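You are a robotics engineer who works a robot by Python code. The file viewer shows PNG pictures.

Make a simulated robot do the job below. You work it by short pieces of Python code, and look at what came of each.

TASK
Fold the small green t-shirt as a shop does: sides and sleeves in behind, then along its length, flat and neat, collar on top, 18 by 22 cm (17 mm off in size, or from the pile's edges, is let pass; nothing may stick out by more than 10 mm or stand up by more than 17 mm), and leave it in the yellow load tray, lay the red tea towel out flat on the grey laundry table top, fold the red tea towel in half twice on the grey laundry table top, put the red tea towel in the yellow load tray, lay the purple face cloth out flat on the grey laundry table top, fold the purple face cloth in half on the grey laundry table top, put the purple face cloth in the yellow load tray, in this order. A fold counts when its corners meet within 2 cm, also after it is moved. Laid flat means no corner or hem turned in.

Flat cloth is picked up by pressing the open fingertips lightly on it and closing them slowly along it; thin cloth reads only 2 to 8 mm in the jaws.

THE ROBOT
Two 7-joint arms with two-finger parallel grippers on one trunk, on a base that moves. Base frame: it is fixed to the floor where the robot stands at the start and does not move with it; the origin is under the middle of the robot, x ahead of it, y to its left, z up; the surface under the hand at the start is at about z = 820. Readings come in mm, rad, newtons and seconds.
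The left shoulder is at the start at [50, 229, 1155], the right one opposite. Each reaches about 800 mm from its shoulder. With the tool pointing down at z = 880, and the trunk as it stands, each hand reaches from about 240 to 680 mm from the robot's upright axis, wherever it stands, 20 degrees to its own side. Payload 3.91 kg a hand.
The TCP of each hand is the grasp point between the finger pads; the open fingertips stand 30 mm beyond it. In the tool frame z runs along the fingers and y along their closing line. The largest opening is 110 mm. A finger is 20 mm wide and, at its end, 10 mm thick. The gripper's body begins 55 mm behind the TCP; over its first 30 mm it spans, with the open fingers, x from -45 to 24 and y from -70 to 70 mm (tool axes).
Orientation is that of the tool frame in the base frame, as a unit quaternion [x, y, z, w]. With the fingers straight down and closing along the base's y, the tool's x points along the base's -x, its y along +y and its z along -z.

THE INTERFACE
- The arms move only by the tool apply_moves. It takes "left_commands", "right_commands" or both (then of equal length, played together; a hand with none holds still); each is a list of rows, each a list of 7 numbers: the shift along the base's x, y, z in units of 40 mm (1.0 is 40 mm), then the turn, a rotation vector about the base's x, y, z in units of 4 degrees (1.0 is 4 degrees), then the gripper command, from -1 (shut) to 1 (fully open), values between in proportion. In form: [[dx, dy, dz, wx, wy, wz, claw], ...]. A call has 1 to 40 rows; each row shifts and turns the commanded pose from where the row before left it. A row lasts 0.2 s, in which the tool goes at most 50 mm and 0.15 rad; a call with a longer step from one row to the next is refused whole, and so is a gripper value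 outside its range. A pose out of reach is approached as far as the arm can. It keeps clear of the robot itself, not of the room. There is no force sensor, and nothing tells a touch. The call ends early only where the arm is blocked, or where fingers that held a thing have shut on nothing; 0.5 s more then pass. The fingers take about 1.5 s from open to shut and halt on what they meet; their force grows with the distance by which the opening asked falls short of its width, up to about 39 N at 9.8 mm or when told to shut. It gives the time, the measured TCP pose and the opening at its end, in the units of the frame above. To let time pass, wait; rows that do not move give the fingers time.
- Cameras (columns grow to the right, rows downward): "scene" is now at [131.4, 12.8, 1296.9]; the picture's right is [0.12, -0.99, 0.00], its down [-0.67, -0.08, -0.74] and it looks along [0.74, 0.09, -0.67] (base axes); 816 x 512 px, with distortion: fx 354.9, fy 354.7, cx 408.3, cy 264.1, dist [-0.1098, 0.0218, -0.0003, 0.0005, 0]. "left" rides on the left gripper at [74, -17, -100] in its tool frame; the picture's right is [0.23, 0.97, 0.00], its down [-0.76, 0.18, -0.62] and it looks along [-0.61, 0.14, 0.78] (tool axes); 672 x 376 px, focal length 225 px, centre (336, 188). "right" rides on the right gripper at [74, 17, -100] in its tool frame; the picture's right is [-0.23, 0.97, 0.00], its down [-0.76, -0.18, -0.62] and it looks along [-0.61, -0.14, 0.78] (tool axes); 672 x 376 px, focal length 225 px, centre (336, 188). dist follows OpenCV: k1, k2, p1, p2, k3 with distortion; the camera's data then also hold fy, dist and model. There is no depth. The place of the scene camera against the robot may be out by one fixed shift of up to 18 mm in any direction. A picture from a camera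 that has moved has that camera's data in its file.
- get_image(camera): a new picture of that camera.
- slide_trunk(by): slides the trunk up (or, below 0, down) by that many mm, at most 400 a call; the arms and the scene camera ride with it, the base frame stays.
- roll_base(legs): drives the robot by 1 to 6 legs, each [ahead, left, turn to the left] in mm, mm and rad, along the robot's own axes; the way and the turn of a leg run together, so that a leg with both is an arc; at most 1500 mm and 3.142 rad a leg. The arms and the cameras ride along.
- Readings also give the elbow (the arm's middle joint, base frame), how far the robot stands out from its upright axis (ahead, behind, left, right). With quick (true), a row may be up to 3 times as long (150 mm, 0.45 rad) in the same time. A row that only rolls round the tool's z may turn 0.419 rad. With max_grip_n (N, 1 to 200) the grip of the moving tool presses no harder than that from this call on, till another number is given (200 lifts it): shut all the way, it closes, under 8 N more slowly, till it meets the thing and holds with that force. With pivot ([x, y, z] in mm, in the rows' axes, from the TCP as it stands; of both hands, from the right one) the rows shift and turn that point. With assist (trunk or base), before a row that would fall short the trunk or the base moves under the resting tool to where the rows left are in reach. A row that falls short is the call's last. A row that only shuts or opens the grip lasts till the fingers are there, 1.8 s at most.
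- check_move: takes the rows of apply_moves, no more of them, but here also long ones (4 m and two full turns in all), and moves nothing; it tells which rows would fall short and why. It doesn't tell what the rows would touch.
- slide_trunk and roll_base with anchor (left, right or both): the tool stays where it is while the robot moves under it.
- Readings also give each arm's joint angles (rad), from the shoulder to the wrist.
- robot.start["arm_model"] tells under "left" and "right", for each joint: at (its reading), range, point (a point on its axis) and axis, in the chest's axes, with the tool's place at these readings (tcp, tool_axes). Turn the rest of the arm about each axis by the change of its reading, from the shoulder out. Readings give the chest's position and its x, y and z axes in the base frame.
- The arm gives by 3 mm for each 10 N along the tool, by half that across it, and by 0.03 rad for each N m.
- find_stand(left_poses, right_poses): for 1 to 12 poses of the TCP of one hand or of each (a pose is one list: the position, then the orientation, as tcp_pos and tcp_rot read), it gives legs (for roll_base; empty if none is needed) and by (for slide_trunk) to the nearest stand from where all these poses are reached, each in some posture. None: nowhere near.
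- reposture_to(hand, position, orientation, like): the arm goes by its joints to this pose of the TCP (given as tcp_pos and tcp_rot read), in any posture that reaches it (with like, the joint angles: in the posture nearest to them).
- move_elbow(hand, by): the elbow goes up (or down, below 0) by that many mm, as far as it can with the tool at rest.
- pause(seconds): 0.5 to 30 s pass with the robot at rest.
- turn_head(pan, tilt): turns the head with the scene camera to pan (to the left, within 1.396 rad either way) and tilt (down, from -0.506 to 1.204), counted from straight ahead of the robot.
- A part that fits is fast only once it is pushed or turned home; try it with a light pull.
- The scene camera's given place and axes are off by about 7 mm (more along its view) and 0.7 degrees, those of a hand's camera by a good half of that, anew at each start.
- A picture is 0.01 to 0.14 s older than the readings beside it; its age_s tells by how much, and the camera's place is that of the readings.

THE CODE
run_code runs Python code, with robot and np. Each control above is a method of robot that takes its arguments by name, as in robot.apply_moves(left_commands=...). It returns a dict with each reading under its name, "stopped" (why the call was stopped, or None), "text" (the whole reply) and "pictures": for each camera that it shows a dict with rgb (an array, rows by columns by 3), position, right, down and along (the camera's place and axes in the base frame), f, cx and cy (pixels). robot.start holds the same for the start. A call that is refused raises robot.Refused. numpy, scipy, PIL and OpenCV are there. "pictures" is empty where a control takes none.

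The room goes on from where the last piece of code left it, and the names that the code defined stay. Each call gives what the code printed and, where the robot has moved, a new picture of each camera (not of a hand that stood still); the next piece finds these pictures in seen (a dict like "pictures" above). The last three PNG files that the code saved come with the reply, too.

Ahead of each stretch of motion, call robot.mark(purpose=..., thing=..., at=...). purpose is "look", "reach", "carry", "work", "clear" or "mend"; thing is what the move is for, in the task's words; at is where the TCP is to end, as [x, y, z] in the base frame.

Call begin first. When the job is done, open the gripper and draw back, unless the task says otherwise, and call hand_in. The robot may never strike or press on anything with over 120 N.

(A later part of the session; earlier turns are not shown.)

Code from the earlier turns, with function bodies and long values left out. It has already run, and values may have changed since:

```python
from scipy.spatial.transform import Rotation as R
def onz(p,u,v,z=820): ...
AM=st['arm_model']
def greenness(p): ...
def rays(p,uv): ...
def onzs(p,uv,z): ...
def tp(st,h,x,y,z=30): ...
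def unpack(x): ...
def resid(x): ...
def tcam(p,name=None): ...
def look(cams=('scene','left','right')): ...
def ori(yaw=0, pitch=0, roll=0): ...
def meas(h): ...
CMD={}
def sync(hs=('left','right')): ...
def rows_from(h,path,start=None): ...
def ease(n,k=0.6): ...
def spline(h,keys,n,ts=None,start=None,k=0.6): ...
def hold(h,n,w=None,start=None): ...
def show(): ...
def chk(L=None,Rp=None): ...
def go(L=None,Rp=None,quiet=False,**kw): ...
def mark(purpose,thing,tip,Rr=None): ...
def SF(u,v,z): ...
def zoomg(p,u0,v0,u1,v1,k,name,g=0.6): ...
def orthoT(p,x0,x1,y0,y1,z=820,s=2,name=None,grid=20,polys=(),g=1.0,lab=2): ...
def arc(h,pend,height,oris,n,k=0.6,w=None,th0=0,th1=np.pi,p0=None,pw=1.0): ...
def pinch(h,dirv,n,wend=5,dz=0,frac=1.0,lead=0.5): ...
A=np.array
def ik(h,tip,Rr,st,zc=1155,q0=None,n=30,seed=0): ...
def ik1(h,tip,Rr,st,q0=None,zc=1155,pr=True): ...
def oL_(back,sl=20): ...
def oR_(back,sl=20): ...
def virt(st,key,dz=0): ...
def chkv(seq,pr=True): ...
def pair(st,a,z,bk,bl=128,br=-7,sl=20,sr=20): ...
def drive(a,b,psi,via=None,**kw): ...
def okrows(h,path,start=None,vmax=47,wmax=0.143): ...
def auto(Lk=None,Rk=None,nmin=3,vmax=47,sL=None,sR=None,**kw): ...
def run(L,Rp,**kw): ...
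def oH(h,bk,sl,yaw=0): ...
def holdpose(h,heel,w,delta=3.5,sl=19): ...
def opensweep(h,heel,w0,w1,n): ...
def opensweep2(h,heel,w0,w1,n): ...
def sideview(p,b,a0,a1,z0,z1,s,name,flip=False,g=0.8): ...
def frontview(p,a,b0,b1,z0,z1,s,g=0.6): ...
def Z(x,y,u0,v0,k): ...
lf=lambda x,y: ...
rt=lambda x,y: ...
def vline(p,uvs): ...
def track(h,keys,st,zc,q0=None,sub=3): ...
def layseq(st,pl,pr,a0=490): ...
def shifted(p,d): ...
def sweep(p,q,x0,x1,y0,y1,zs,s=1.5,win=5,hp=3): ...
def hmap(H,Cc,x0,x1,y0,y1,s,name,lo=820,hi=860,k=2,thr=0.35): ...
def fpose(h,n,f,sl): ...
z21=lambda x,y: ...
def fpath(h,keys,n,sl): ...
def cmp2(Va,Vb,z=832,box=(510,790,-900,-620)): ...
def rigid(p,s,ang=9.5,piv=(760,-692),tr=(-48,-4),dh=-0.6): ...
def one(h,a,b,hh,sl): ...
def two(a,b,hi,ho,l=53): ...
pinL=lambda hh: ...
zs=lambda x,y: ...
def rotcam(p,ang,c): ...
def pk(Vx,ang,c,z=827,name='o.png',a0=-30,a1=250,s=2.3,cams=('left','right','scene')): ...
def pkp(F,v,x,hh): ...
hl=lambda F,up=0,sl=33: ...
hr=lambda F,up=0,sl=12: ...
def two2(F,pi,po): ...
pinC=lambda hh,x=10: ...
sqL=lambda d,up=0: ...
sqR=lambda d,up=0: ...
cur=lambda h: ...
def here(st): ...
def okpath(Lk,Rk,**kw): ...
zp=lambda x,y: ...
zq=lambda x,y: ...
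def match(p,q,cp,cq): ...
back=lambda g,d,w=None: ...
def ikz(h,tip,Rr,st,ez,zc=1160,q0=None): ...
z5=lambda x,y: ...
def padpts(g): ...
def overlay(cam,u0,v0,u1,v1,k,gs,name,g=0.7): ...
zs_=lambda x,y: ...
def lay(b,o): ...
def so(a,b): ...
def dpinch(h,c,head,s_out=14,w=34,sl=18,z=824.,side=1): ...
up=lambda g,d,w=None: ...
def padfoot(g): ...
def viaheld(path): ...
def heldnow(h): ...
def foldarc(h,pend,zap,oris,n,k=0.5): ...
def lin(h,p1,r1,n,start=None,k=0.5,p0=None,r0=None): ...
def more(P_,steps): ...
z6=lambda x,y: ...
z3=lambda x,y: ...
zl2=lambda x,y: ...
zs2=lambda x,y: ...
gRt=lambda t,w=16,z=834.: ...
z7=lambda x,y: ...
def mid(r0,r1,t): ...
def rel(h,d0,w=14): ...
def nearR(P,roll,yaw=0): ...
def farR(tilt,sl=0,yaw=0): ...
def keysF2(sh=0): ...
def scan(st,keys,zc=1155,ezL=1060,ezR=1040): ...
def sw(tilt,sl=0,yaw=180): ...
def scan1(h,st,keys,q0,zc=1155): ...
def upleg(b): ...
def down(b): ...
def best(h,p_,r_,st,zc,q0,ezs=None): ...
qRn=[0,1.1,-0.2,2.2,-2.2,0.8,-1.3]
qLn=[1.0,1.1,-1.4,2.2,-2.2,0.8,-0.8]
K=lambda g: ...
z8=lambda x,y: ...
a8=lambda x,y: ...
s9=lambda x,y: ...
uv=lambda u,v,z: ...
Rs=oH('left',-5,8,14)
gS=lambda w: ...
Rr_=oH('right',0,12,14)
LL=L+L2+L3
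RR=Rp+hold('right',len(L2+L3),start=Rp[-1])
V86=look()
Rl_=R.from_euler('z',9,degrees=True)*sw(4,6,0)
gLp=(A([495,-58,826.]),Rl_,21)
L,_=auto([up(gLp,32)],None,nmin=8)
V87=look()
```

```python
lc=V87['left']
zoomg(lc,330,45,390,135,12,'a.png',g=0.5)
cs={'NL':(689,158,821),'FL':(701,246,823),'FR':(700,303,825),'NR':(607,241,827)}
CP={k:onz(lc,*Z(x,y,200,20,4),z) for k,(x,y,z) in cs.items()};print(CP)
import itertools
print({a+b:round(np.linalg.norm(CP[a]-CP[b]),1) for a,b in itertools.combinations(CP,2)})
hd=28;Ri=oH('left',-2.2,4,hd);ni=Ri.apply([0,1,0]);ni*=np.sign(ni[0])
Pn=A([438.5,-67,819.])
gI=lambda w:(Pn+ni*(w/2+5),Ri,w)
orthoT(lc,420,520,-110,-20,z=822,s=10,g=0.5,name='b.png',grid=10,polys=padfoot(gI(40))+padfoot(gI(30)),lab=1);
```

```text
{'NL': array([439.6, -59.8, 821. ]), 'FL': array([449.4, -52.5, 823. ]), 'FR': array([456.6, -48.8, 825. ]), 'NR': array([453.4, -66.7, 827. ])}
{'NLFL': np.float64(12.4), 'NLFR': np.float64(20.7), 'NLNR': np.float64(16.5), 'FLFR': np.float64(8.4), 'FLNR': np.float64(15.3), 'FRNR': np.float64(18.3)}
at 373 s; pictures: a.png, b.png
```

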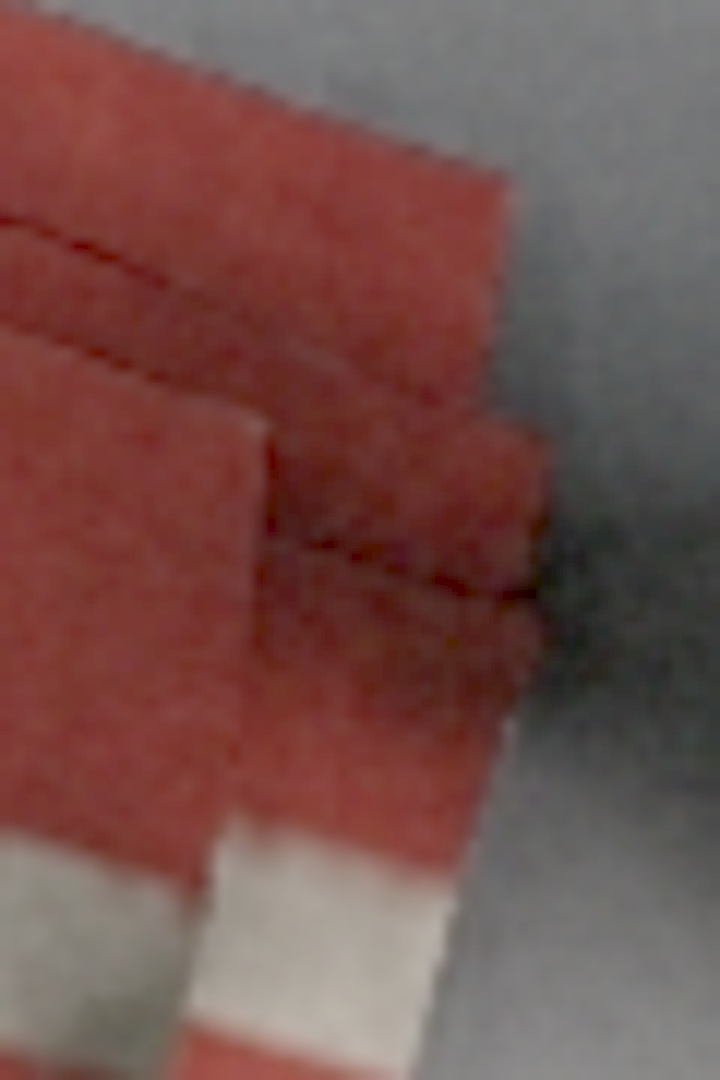

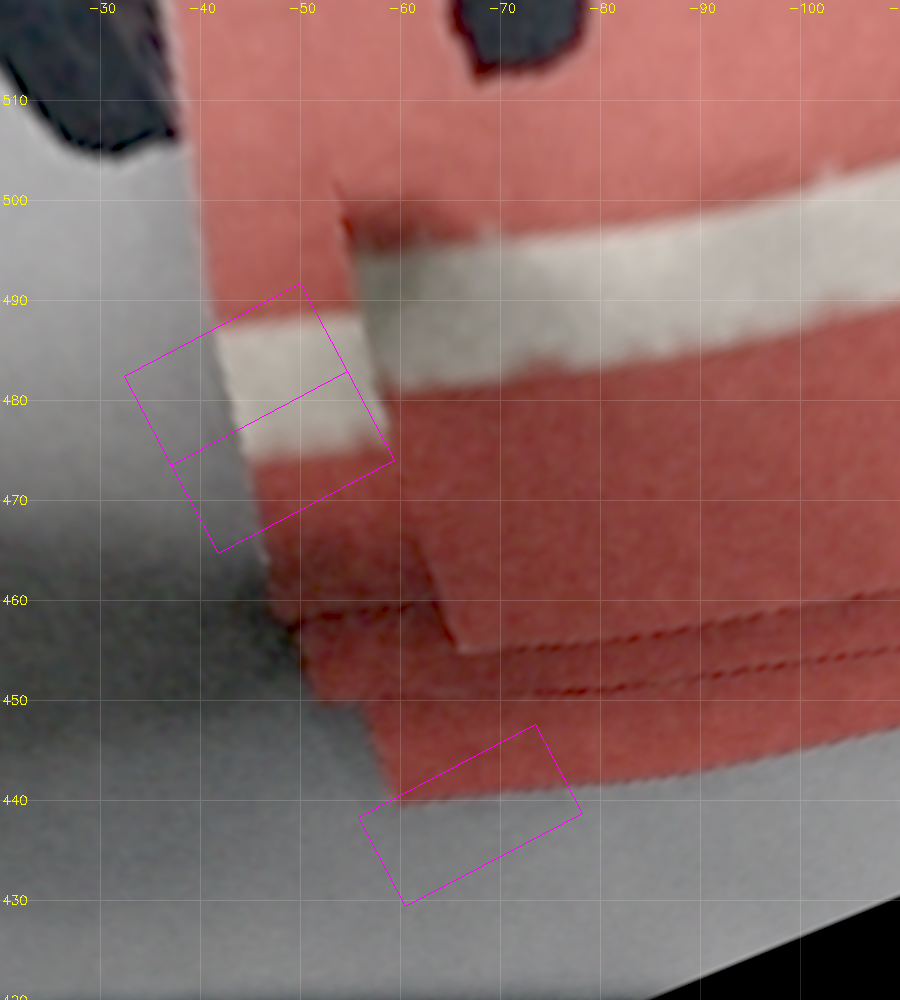

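```python
print(np.round(AM['left']['range'],2))
Ru=R.from_euler('z',11,degrees=True)*sw(8,2,0);nu=Ru.apply([0,1,0]);nu*=-np.sign(nu[1])
Po=A([479,-45.5,820.7])
gU=lambda w:(Po+nu*(w/2+5),Ru,w)
L,_=auto([up(gU(21),14),gU(21)],None,nmin=5)
ws=[21,18,15,12.5,12.5]
L+=[(gU((w+wp)/2)[0],Ru,w) for wp,w in zip([21]+ws[:-1],ws)]
L+=[up(gU(12.5),4),up(gU(12.5),16),up(gU(12.5),30)]
orthoT(lc,420,520,-110,-20,z=825,s=8,g=0.5,name='b.png',grid=10,polys=padfoot(gU(21)),lab=1)
mark('work','red tea towel',gU(12.5)[0],Ru)
run(L,None)
V88=look();lc=V88['left']
orthoT(lc,420,520,-110,-20,z=825,s=8,g=0.5,name='c.png',grid=10,lab=1);
```

```text
[[-1.1  3. ]
 [-0.4  2.6]
 [-2.6  2.6]
 [ 0.   2.5]
 [-2.9  2.9]
 [-2.   2. ]
 [-3.   3. ]]
every row is in reach
left tip [481.5 -56.  852. ] err [ 0.3  0.4 -0.3] rot err 0.3 w 12.2 elbow [ 465.  272. 1059.] q [1.18, 0.65, -1.45, 2.12, -1.97, 1.51, -1.32]
right tip [ 541.7 -253.5  866.7] err [0.1 1.  0.2] rot err 0.1 w 12.6 elbow [ 337. -506. 1097.] q [1.34, 0.6, -1.48, 1.63, -1.59, 1.42, -1.0]
t 376.4 stand [105.894, -68.74, -0.188] chest z 1156.2
at 376 s; pictures: scene, left, b.png, c.png
```

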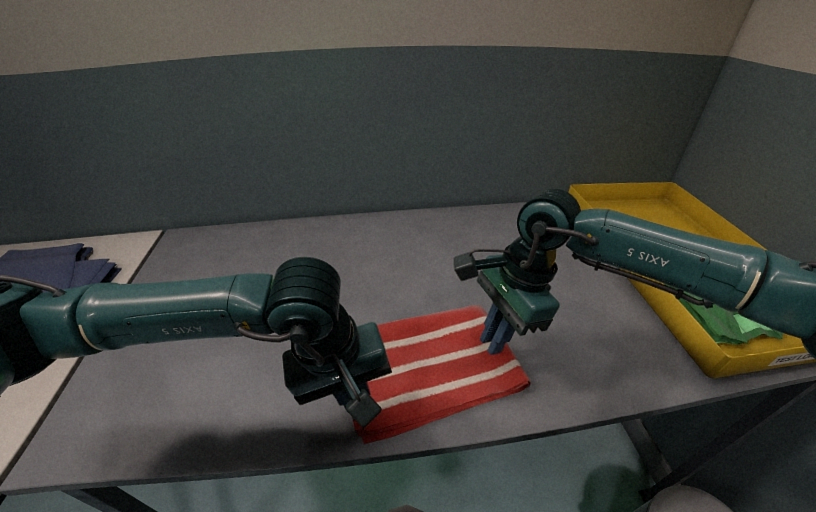

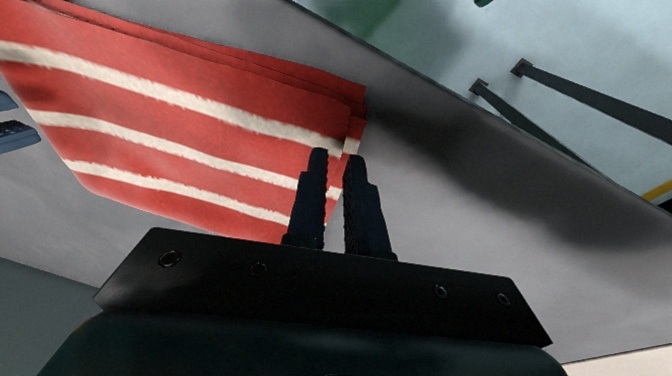

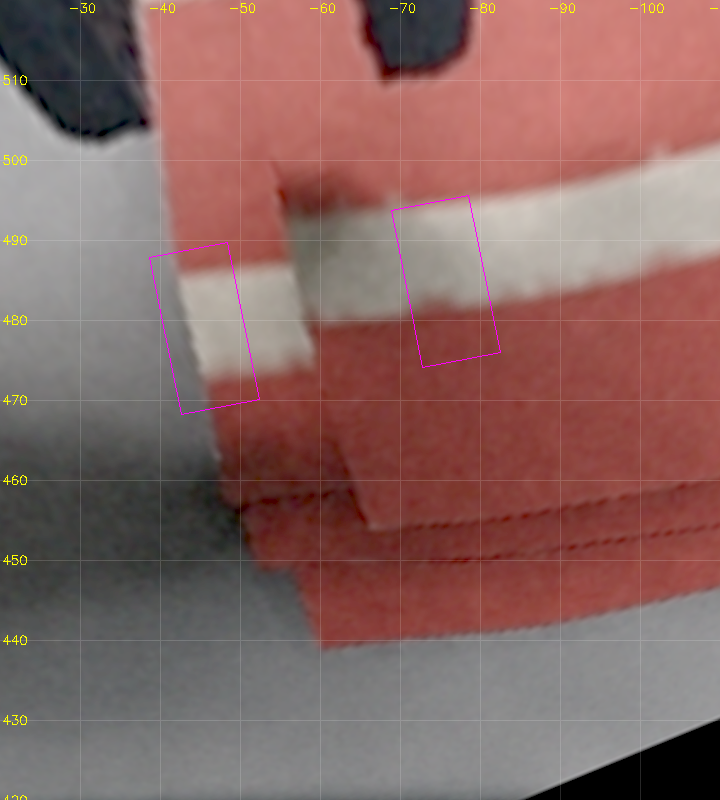

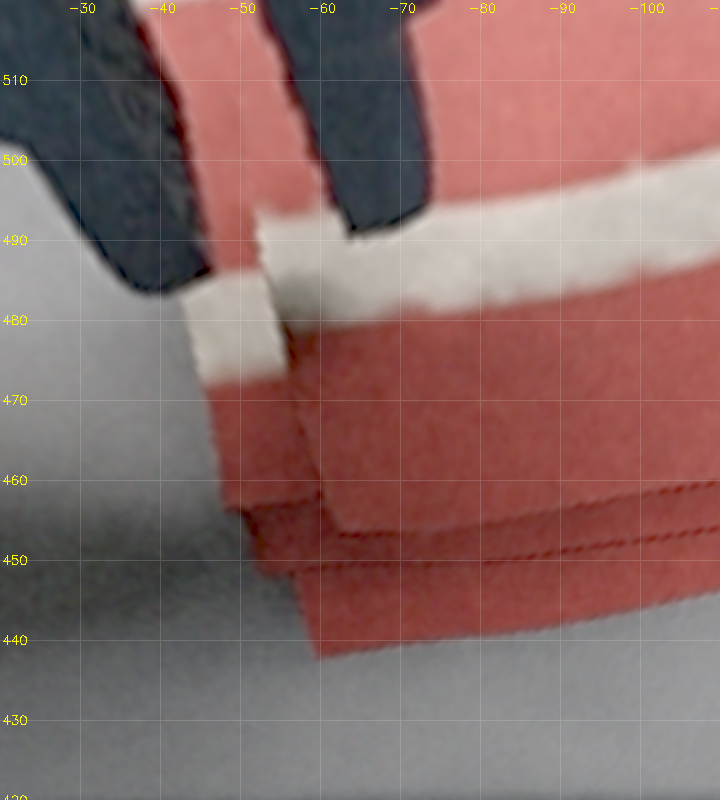

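```python
hd=27;Ri=oH('left',-2,-2,hd);ni=Ri.apply([0,1,0]);ni*=np.sign(ni[0])
Pn=A([437.5,-65.5,819.])
gI=lambda w:(Pn+ni*(w/2+5),Ri,w)
L,_=auto([up(gI(41),22)],None,nmin=5)
mark('reach','red tea towel',gI(41)[0],Ri)
run(L,None)
V89=look();lc=V89['left']
orthoT(lc,410,520,-110,-20,z=822,s=8,g=0.6,name='c.png',grid=10,lab=1,polys=padfoot(gI(41)));
```

```text
every row is in reach
left tip [461.  -53.4 841.6] err [ 0.8  0.5 -0.3] rot err 0.1 w 40.7 elbow [ 465.  235. 1025.] q [1.06, 0.51, -1.37, 2.05, -2.0, 1.77, 0.56]
right tip [ 541.6 -253.5  866.7] err [-0.   1.1  0.2] rot err 0.1 w 12.6 elbow [ 337. -506. 1097.] q [1.34, 0.6, -1.49, 1.63, -1.59, 1.42, -1.0]
t 380.1 stand [105.894, -68.74, -0.188] chest z 1157.7
at 380 s; pictures: scene, left, c.png
```

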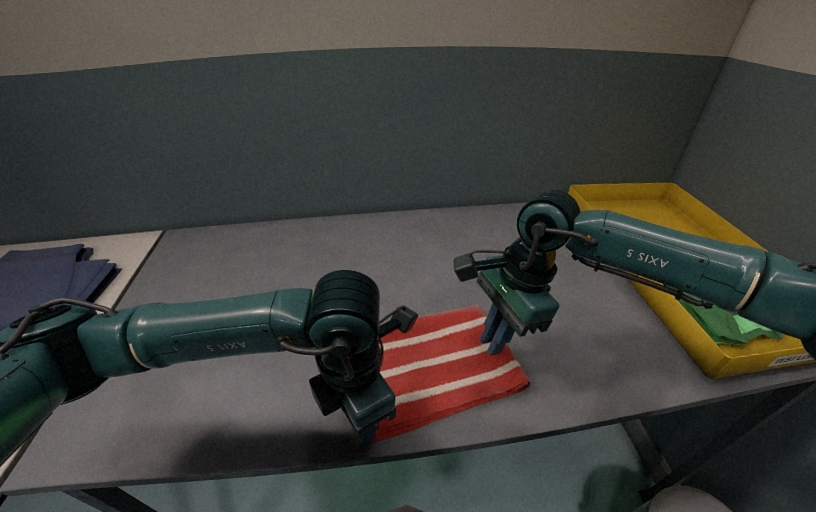

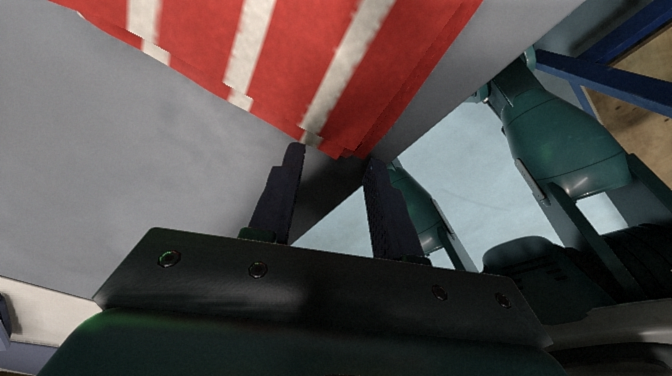

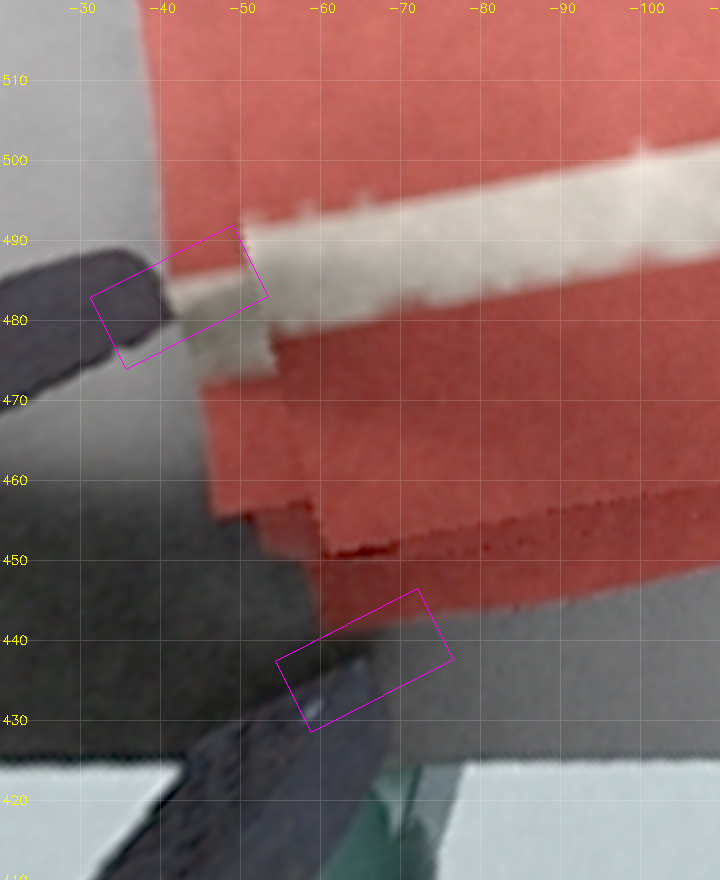

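```python
Pn=A([439.3,-64.8,819.])
L,_=auto([gI(41)],None,nmin=4)
ws=[41,38,35,32,29.5,29.5]
L+=[(gI((w+wp)/2)[0],Ri,w) for wp,w in zip([41]+ws[:-1],ws)]
L+=[up(gI(29.5),4),up(gI(29.5),16),up(gI(29.5),30)]
mark('work','red tea towel',gI(29.5)[0],Ri)
run(L,None)
V90=look();lc=V90['left']
orthoT(lc,410,520,-110,-20,z=822,s=8,g=0.6,name='c.png',grid=10,lab=1);
```

```text
every row is in reach
left tip [457.  -55.1 849.6] err [ 0.2  0.8 -0.1] rot err 0.1 w 29.2 elbow [ 470.  233. 1037.] q [1.12, 0.51, -1.4, 2.07, -1.96, 1.75, 0.59]
right tip [ 541.7 -253.6  866.8] err [0.1 0.9 0.3] rot err 0.1 w 12.6 elbow [ 337. -506. 1097.] q [1.34, 0.6, -1.49, 1.63, -1.59, 1.42, -1.0]
t 383.5 stand [105.894, -68.74, -0.188] chest z 1157.2
at 383 s; pictures: scene, left, c.png
```

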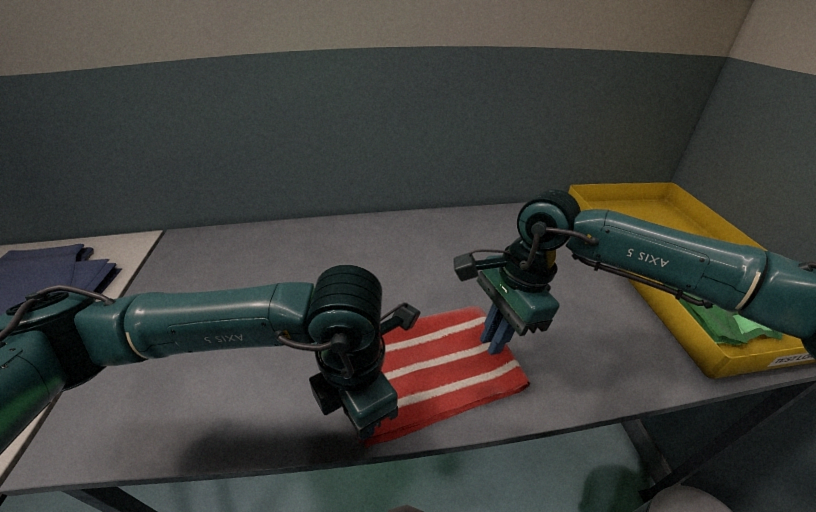

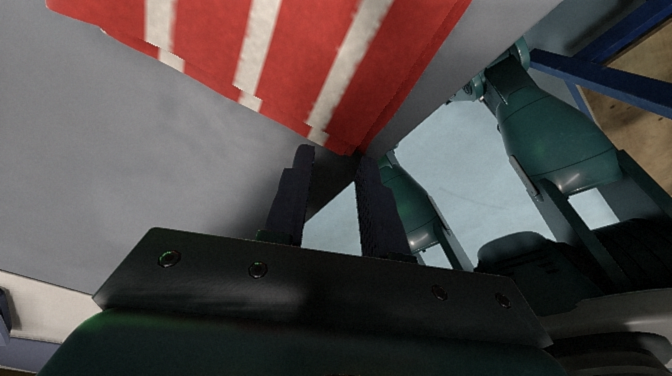

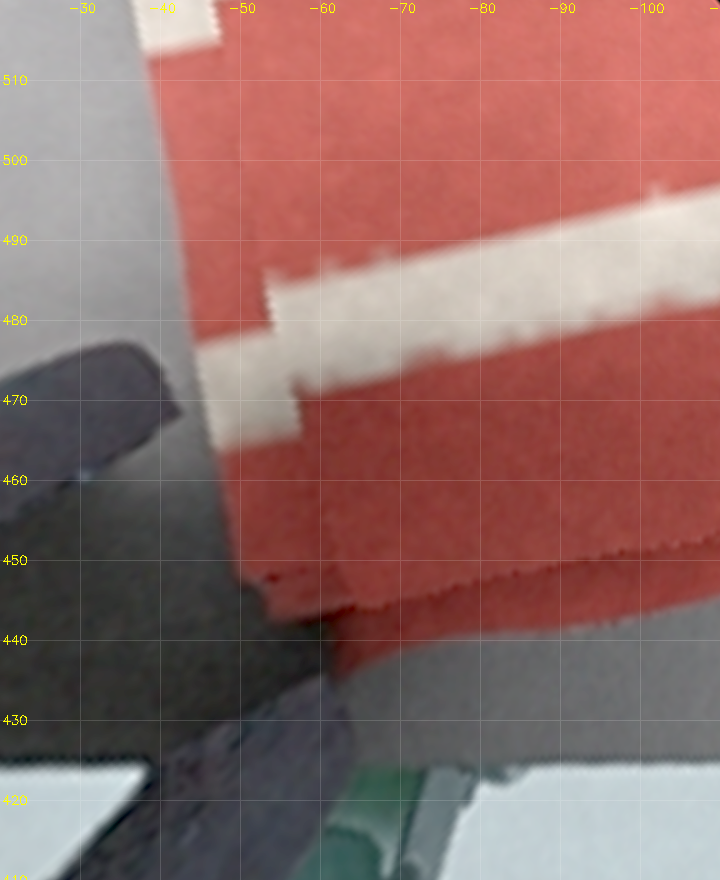

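```python
Rl_=oH('left',0,10,10);gLp=(A([500,-72,825.5]),Rl_,13)
L,_=auto([up(gLp,30)],None,nmin=4)
mark('reach','red tea towel',gLp[0],Rl_)
run(L,None)
V91=look();lc=V91['left']
orthoT(lc,410,520,-110,-20,z=824,s=8,g=0.6,name='c.png',grid=10,lab=1);
orthoT(V91['scene'],410,520,-110,-20,z=824,s=8,g=0.6,name='b.png',grid=10,lab=1);
zoomg(lc,150,20,470,260,3,'a.png',g=0.7)
```

```text
every row is in reach
left tip [501.1 -71.7 855.5] err [ 1.1  0.3 -0. ] rot err 0.1 w 13.0 elbow [ 463.  264. 1045.] q [1.11, 0.62, -1.34, 2.02, -1.95, 1.51, 0.13]
right tip [ 541.6 -253.6  866.7] err [-0.   1.   0.2] rot err 0.1 w 12.6 elbow [ 337. -506. 1097.] q [1.34, 0.6, -1.49, 1.63, -1.59, 1.42, -1.0]
t 384.7 stand [105.894, -68.74, -0.188] chest z 1157.2
at 385 s; pictures: scene, left, c.png, b.png, a.png
```

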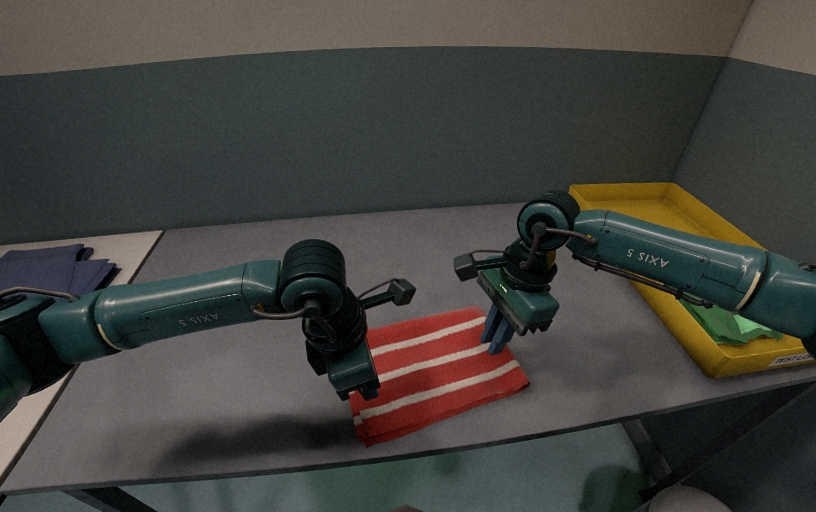

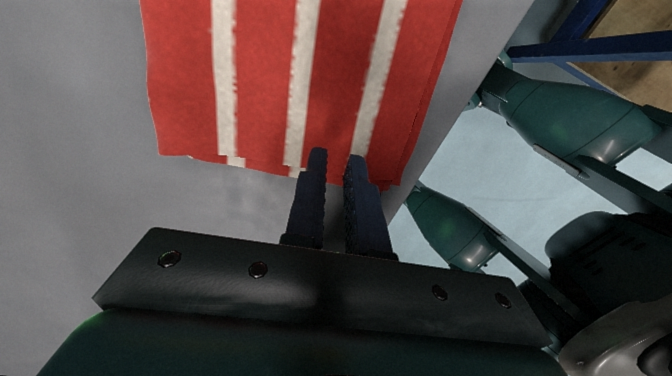

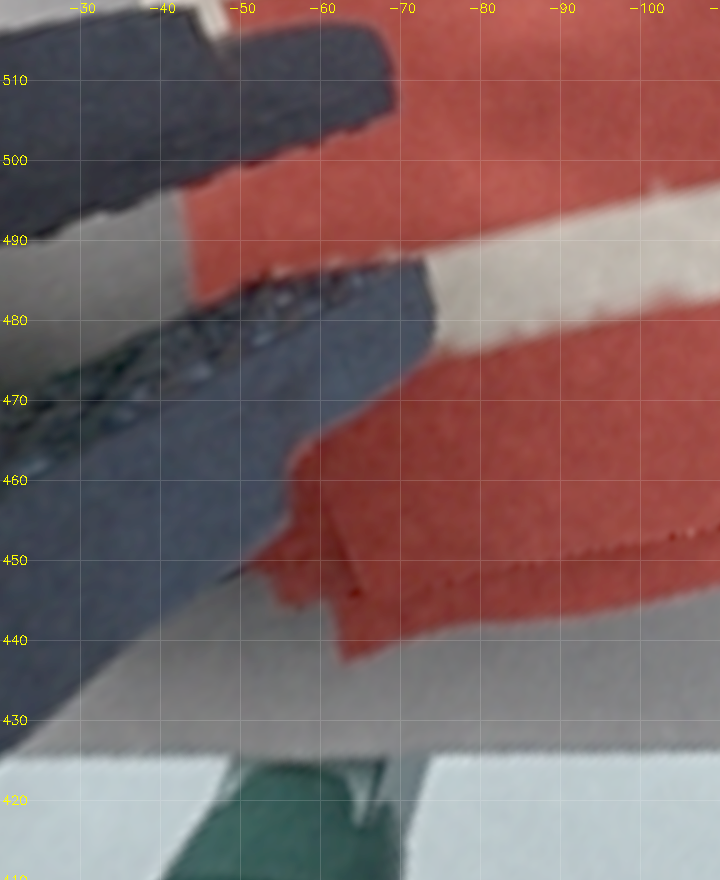

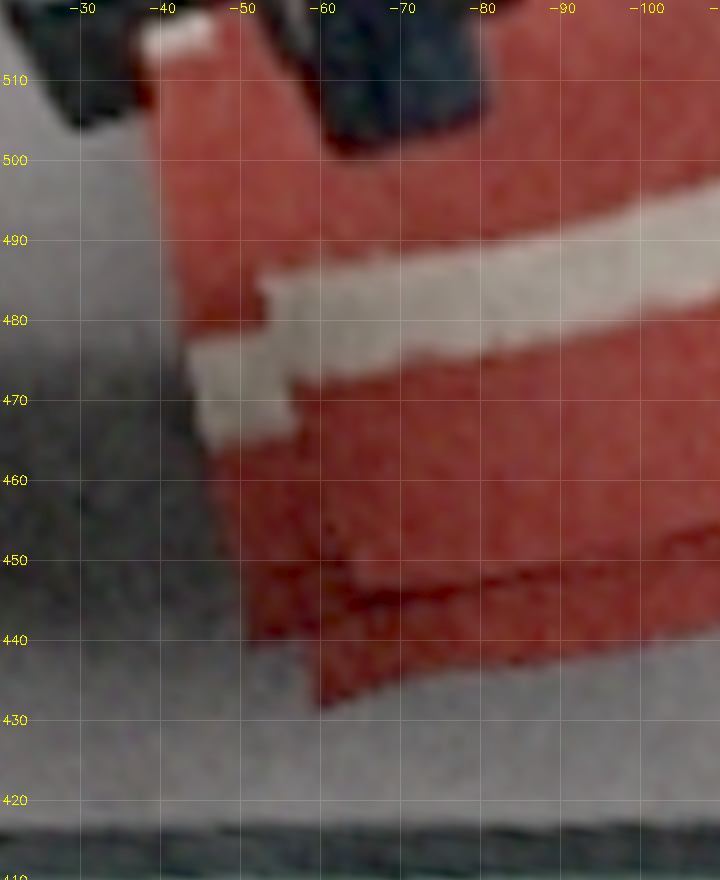

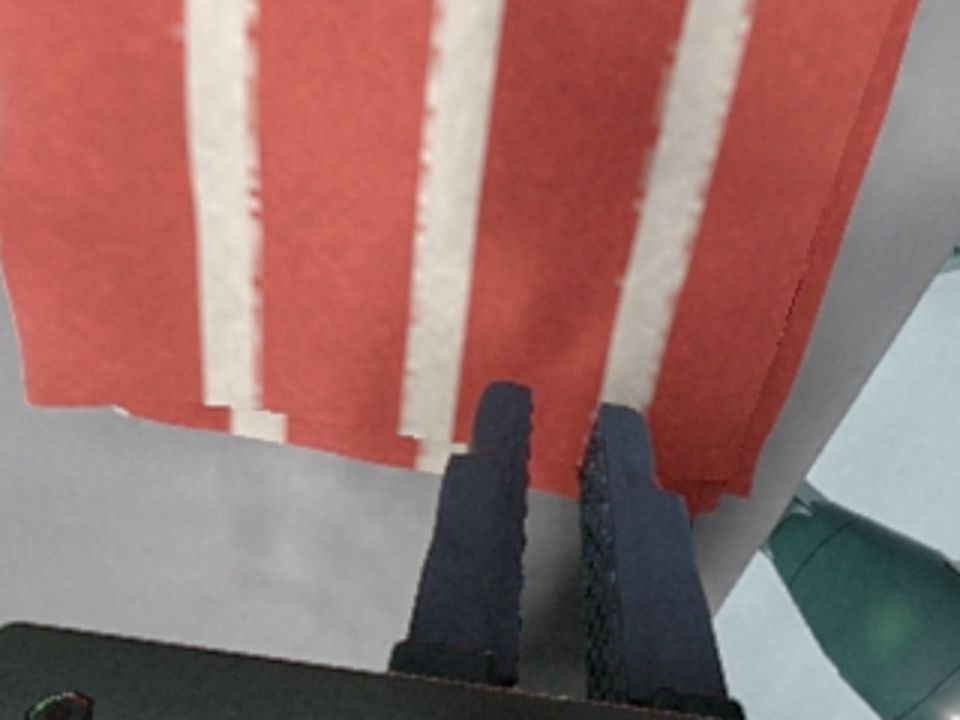

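```python
stG=(15,-25,-15)
RgL=oH('left',-33,0,-42);RgR=oH('right',-33,0,0)
print('grasp')
chkv([(stG,(A([370,-40,880]),RgL,56),(A([380,-290,885]),RgR,56)),(stG,(A([420,-76,818]),RgL,56),(A([427,-290,822]),RgR,56)),(stG,(A([520,-76,960]),RgL,0),(A([527,-290,964]),RgR,0))])
for ps in(-18,-22,-26):
  for dz in (0,-70):
    st=(241,-307,ps);zc=1156+dz;print(st,dz)
    print('  L',[best('left',A(p),r,(st[0],st[1],np.radians(st[2])),zc,qLn,[zc-100,zc-50]) for p,r in[((900,-675,1000),oH('left',-65,0,-42)),((835,-675,920),oH('left',-48,0,-42)),((775,-675,840),oH('left',-33,0,-42))]])
    print('  R',[best('right',A(p),r,(st[0],st[1],np.radians(st[2])),zc,qRn,[zc-100,zc-50]) for p,r in[((905,-890,1000),oH('right',-70,0,-5)),((840,-890,920),oH('right',-55,0,-5)),((780,-890,845),oH('right',-40,0,-5))]])
```

```text
grasp
every row is in reach
(241, -307, -18) 0
  L [['-', '-'], ['-', '-'], ['-', '-']]
  R [['1056:1.02/j5', '1106:1.10/j4'], ['1056:0.99/j5', '1106:1.16/j5'], ['1056:1.01/j5', '1106:1.21/j4']]
(241, -307, -18) -70
  L [['-', '-'], ['-', '-'], ['-', '-']]
  R [['986:0.87/j5', '1036:1.08/j5'], ['986:0.91/j5', '1036:1.08/j5'], ['986:0.94/j5', '1036:1.12/j5']]
(241, -307, -22) 0
  L [['-', '-'], ['-', '-'], ['-', '-']]
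  R [['1056:1.02/j5', '1106:1.10/j4'], ['1056:0.99/j5', '1106:1.16/j5'], ['1056:1.01/j5', '1106:1.21/j4']]
(241, -307, -22) -70
  L [['-', '-'], ['-', '-'], ['-', '-']]
  R [['986:0.87/j5', '1036:1.08/j5'], ['986:0.91/j5', '1036:1.08/j5'], ['986:0.94/j5', '1036:1.12/j5']]
(241, -307, -26) 0
  L [['-', '-'], ['-', '-'], ['-', '-']]
  R [['1056:1.02/j5', '1106:1.10/j4'], ['1056:0.99/j5', '1106:1.17/j5'], ['1056:1.01/j5', '1106:1.21/j4']]
(241, -307, -26) -70
  L [['-', '-'], ['-', '-'], ['-', '-']]
  R [['986:0.87/j5', '1036:1.08/j5'], ['986:0.90/j5', '1036:1.08/j5'], ['986:0.94/j5', '1036:1.12/j5']]
at 385 s; pictures: scene
```

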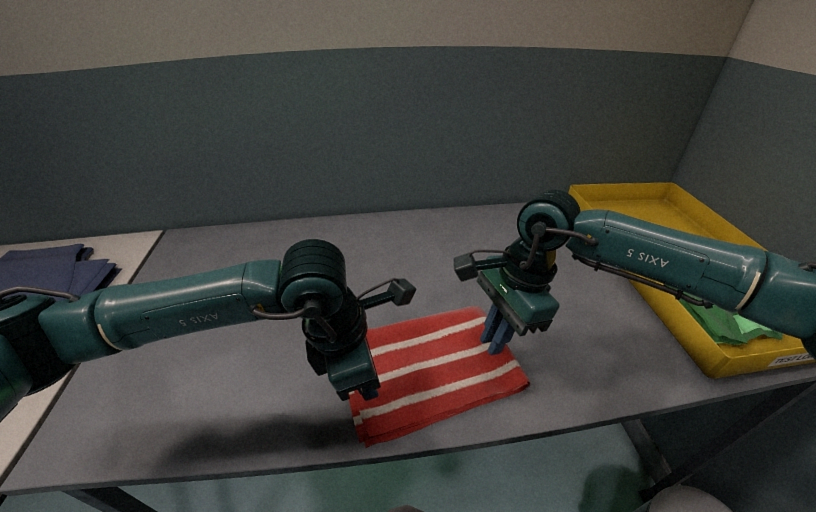

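```python
KL=[(A([900,-675,1000]),oH('left',-65,0,-42),0),(A([835,-675,920]),oH('left',-48,0,-42),0),(A([775,-675,840]),oH('left',-33,0,-42),0)]
KR=[(A([905,-890,1000]),oH('right',-70,0,-5),0),(A([840,-890,920]),oH('right',-55,0,-5),0),(A([780,-890,845]),oH('right',-40,0,-5),0)]
def shw(h,g,st,zc=1156):
    ps=np.radians(st[2]);s=1 if h=='left' else -1
    sh=A([st[0]+50*np.cos(ps)-s*229*np.sin(ps),st[1]+50*np.sin(ps)+s*229*np.cos(ps),zc]);return round(np.linalg.norm(g[0]-g[1].apply([0,0,220])-sh))
for ps in(-18,-22,-26):
  for dz in (0,-80):
    st=(241,-307,ps,dz);print(st,[shw('left',g,st,1156+dz) for g in KL],[shw('right',g,st,1156+dz) for g in KR])
    t=chkv([(st,l,r) for l,r in zip(KL,KR)],pr=False);print('   ',t[:260])
```

```text
(241, -307, -18, 0) [591, 588, 604] [590, 565, 558]
    left hand would fall short: row 3 (row 3: joint 2 at its end (1 is at the shoulder); short by 6.0 mm and 0.017 rad; the last pose is in reach with the trunk moved by -200.0 mm; with assist the robot looks for a place from which the rows are in reach)
(241, -307, -18, -80) [588, 581, 591] [585, 555, 543]
    every row is in reach
(241, -307, -22, 0) [575, 573, 589] [605, 579, 572]
    every row is in reach
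(241, -307, -22, -80) [572, 566, 576] [599, 570, 557]
    every row is in reach
(241, -307, -26, 0) [559, 557, 574] [620, 594, 586]
    right hand would fall short: row 1 (row 1: the arm is stretched; short by 14.0 mm and 0.035 rad; another posture of the arm reaches the last pose; with assist the robot looks for a place from which the rows are in reach)
(241, -307, -26, -80) [556, 550, 561] [614, 585, 572]
    right hand would fall short: row 1 (row 1: the arm is stretched; short by 7.0 mm and 0.017 rad; another posture of the arm reaches the last pose; with assist the robot looks for a place from which the rows are in reach)
at 385 s; pictures: scene
```

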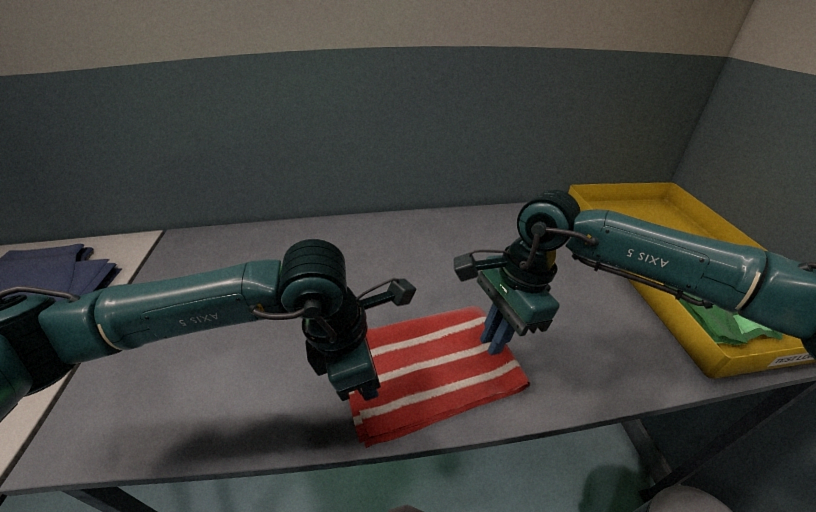

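```python
gLp=(A([500,-72,825.3]),Rl_,13);gRp=(A([541.7,-254.5,830.]),Rr_,13)
gL1=(A([456.5,-72,825.3]),oH('left',0,10,0),13);gR1=(A([465.5,-259,830.]),oH('right',0,12,4),13)
L,Rp=auto([gLp],[gRp],nmin=5)
L2,R2=auto([gL1],[gR1],nmin=8,sL=gLp,sR=gRp)
L3=[gL1,up(gL1,5),up(gL1,22),up(gL1,48),up(gL1,62)];R3=[gR1,up(gR1,5),up(gR1,22),up(gR1,48),up(gR1,62)]
mark('carry','red tea towel',gL1[0],gL1[1])
run(L+L2+L3,Rp+R2+R3)
V92=look()
orthoT(V92['left'],370,620,-170,10,z=825,s=4,g=0.7,name='a.png',grid=10);
orthoT(V92['right'],370,620,-340,-170,z=828,s=4,g=0.7,name='b.png',grid=10);
```

```text
every row is in reach
left tip [456.7 -71.2 887.1] err [ 0.2  0.8 -0.2] rot err 0.1 w 13.0 elbow [ 467.  263. 1055.] q [1.16, 0.62, -1.32, 2.17, -1.87, 1.58, 0.1]
right tip [ 465.8 -258.4  892. ] err [0.3 0.6 0. ] rot err 0.2 w 12.6 elbow [ 294. -547. 1104.] q [1.33, 0.8, -1.45, 2.01, -1.62, 1.43, -0.64]
t 389.0 stand [105.894, -68.74, -0.188] chest z 1157.2
at 389 s; pictures: scene, right, left, a.png, b.png
```

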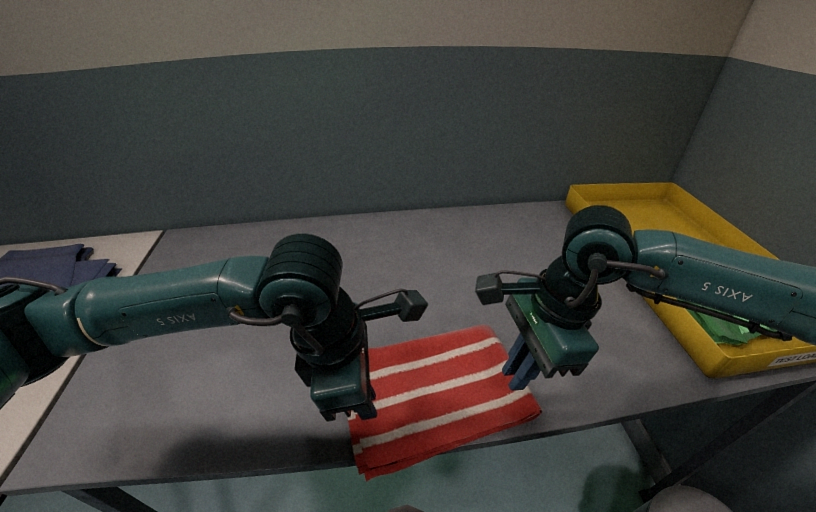

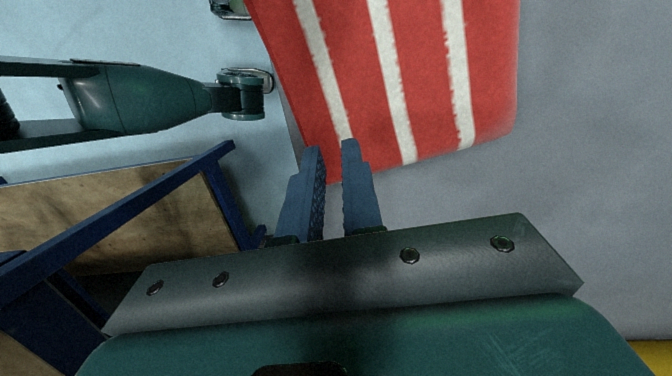

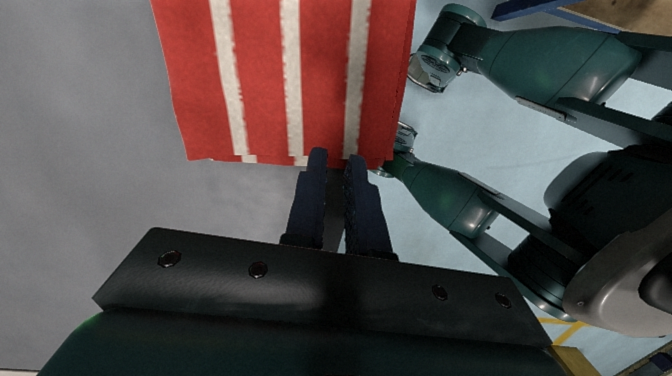

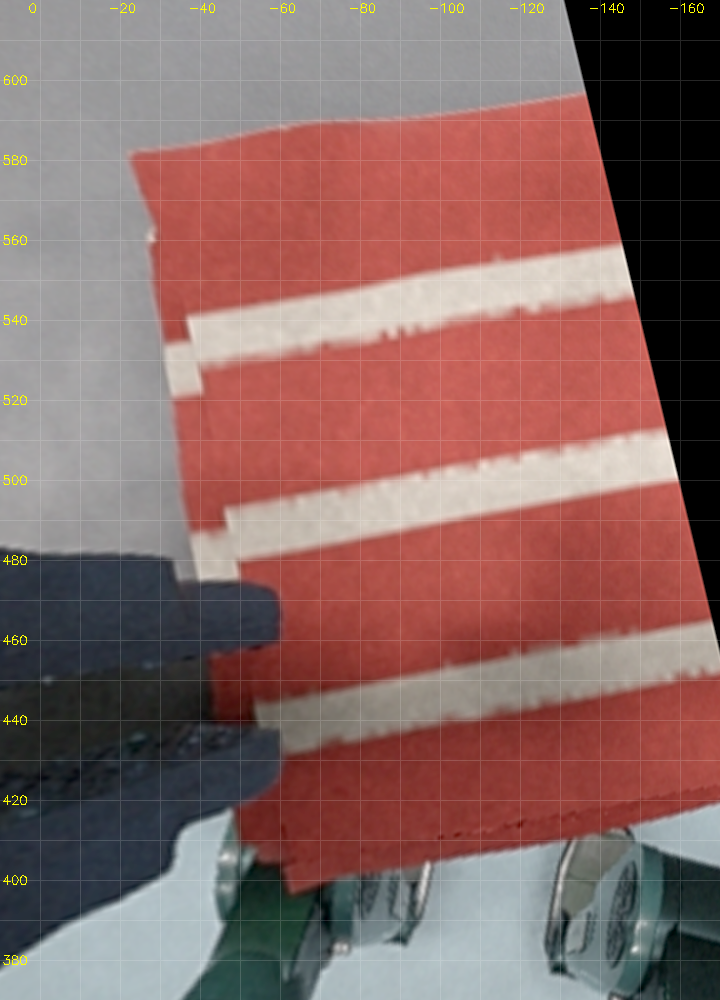

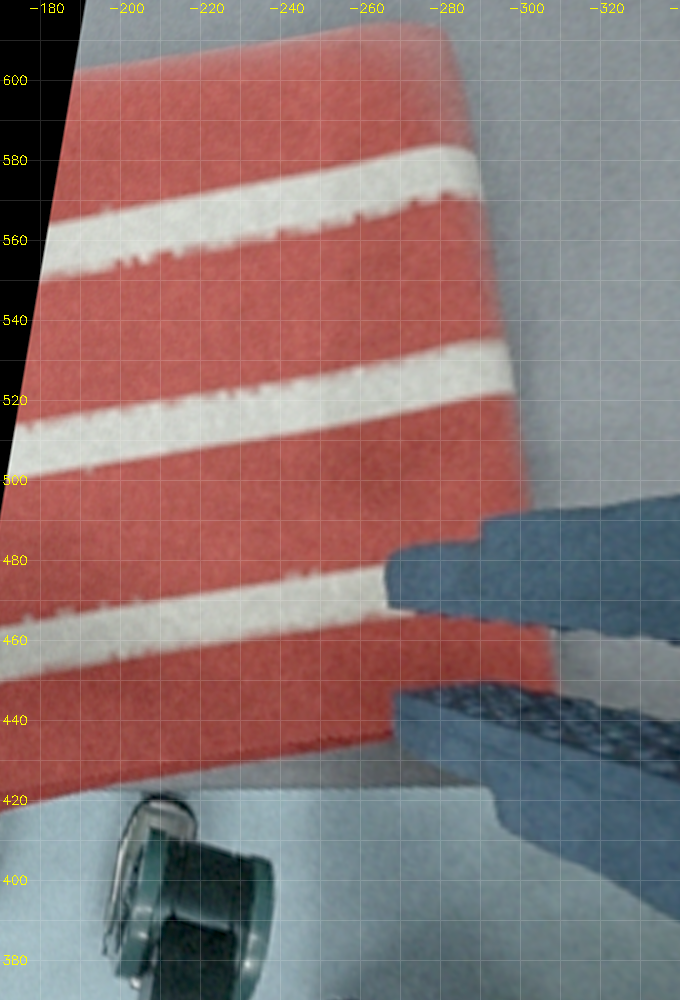

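```python
c0=A([403,-58,0.]);p0=A([491,-262,827.])
arc=lambda t:(c0+R.from_euler('z',-9.5*t,degrees=True).apply(p0-c0),oH('right',0,12,7-9.5*t),13)
_,Rp=auto(None,[up(arc(0),20),arc(0)],nmin=5)
Rp+=[arc(t) for t in ease(6,0.6)]
Rp+=[arc(1),up(arc(1),5),up(arc(1),22),up(arc(1),48),up(arc(1),64)]
mark('carry','red tea towel',arc(1)[0],arc(1)[1])
run(None,Rp)
V93=look()
orthoT(V93['left'],370,620,-170,10,z=825,s=4,g=0.7,name='a.png',grid=10);
orthoT(V93['right'],370,620,-340,-170,z=828,s=4,g=0.7,name='b.png',grid=10);
```

```text
every row is in reach
left tip [456.9 -72.  886.9] err [ 0.4  0.  -0.4] rot err 0.1 w 13.0 elbow [ 467.  262. 1055.] q [1.16, 0.61, -1.32, 2.16, -1.87, 1.58, 0.1]
right tip [ 456.3 -273.2  891.3] err [0.1 0.6 0.3] rot err 0.2 w 12.6 elbow [ 275. -561. 1106.] q [1.32, 0.87, -1.45, 2.06, -1.64, 1.4, -0.53]
t 392.7 stand [105.894, -68.74, -0.188] chest z 1156.8
at 393 s; pictures: scene, right, a.png, b.png
```

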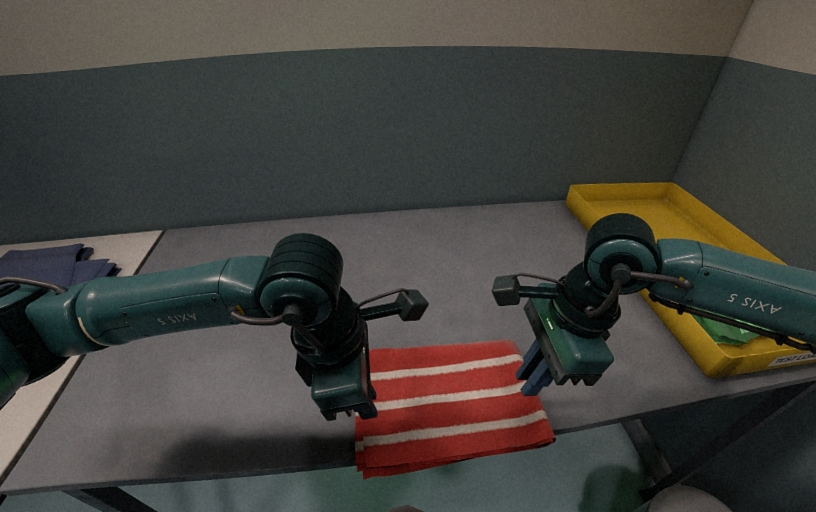

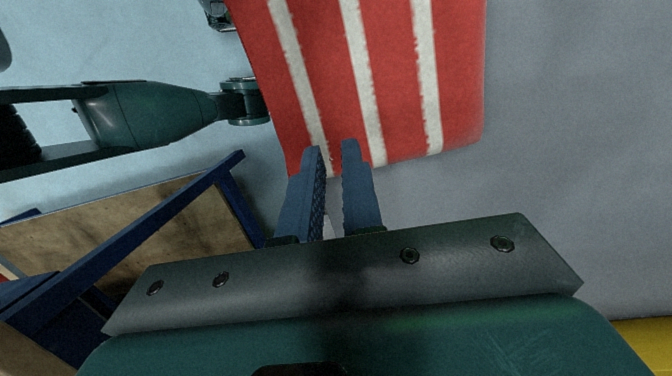

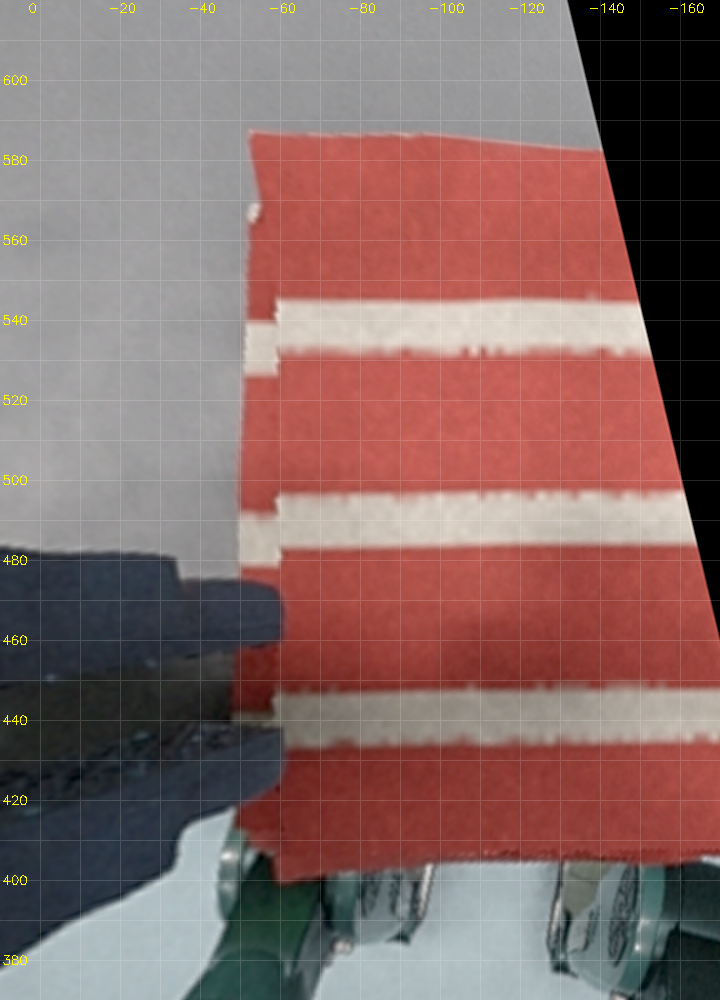

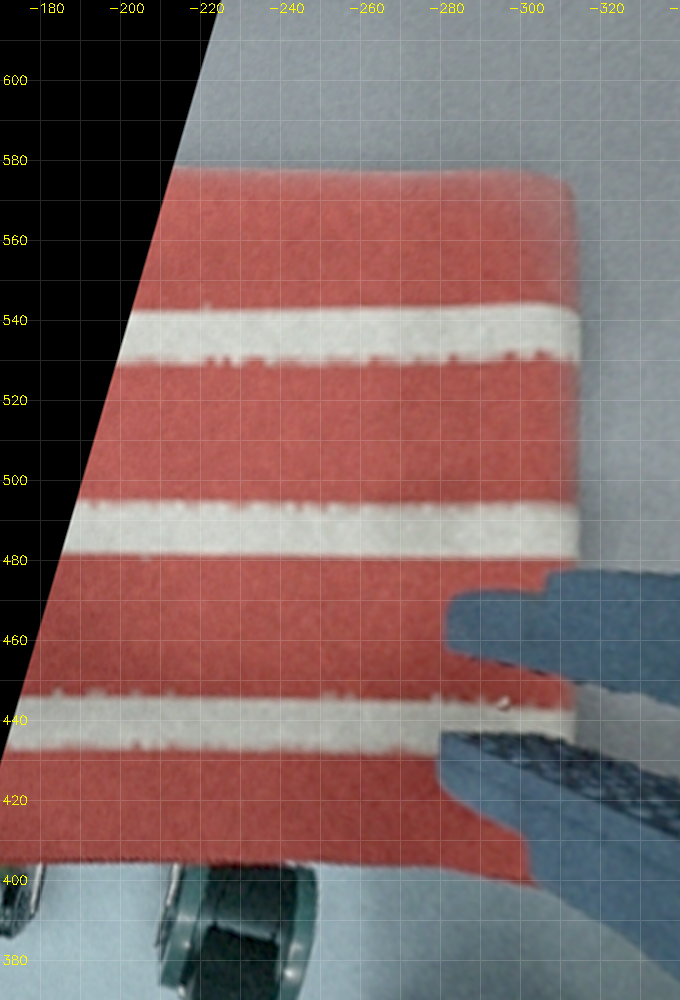

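```python
mark('reach','red tea towel',[365,-54,887],CMD['left'][1])
drive(15,-25,-15)
V94=look()
orthoT(V94['scene'],370,620,-340,-10,z=824,s=3,g=0.6,name='o.png');
```

```text
left tip [365.4 -55.5 887.3] err [0. 0. 0.] rot err 0.0 w 13.0 elbow [ 402.  278. 1055.] q [1.16, 0.61, -1.32, 2.16, -1.87, 1.58, 0.1]
right tip [ 349.8 -255.6  890.6] err [0. 0. 0.] rot err 0.0 w 12.6 elbow [ 148. -529. 1106.] q [1.32, 0.87, -1.45, 2.06, -1.64, 1.4, -0.53]
t 394.1 stand [17.256, -26.857, -0.268] chest z 1157.1
at 394 s; pictures: scene, right, left, o.png
```

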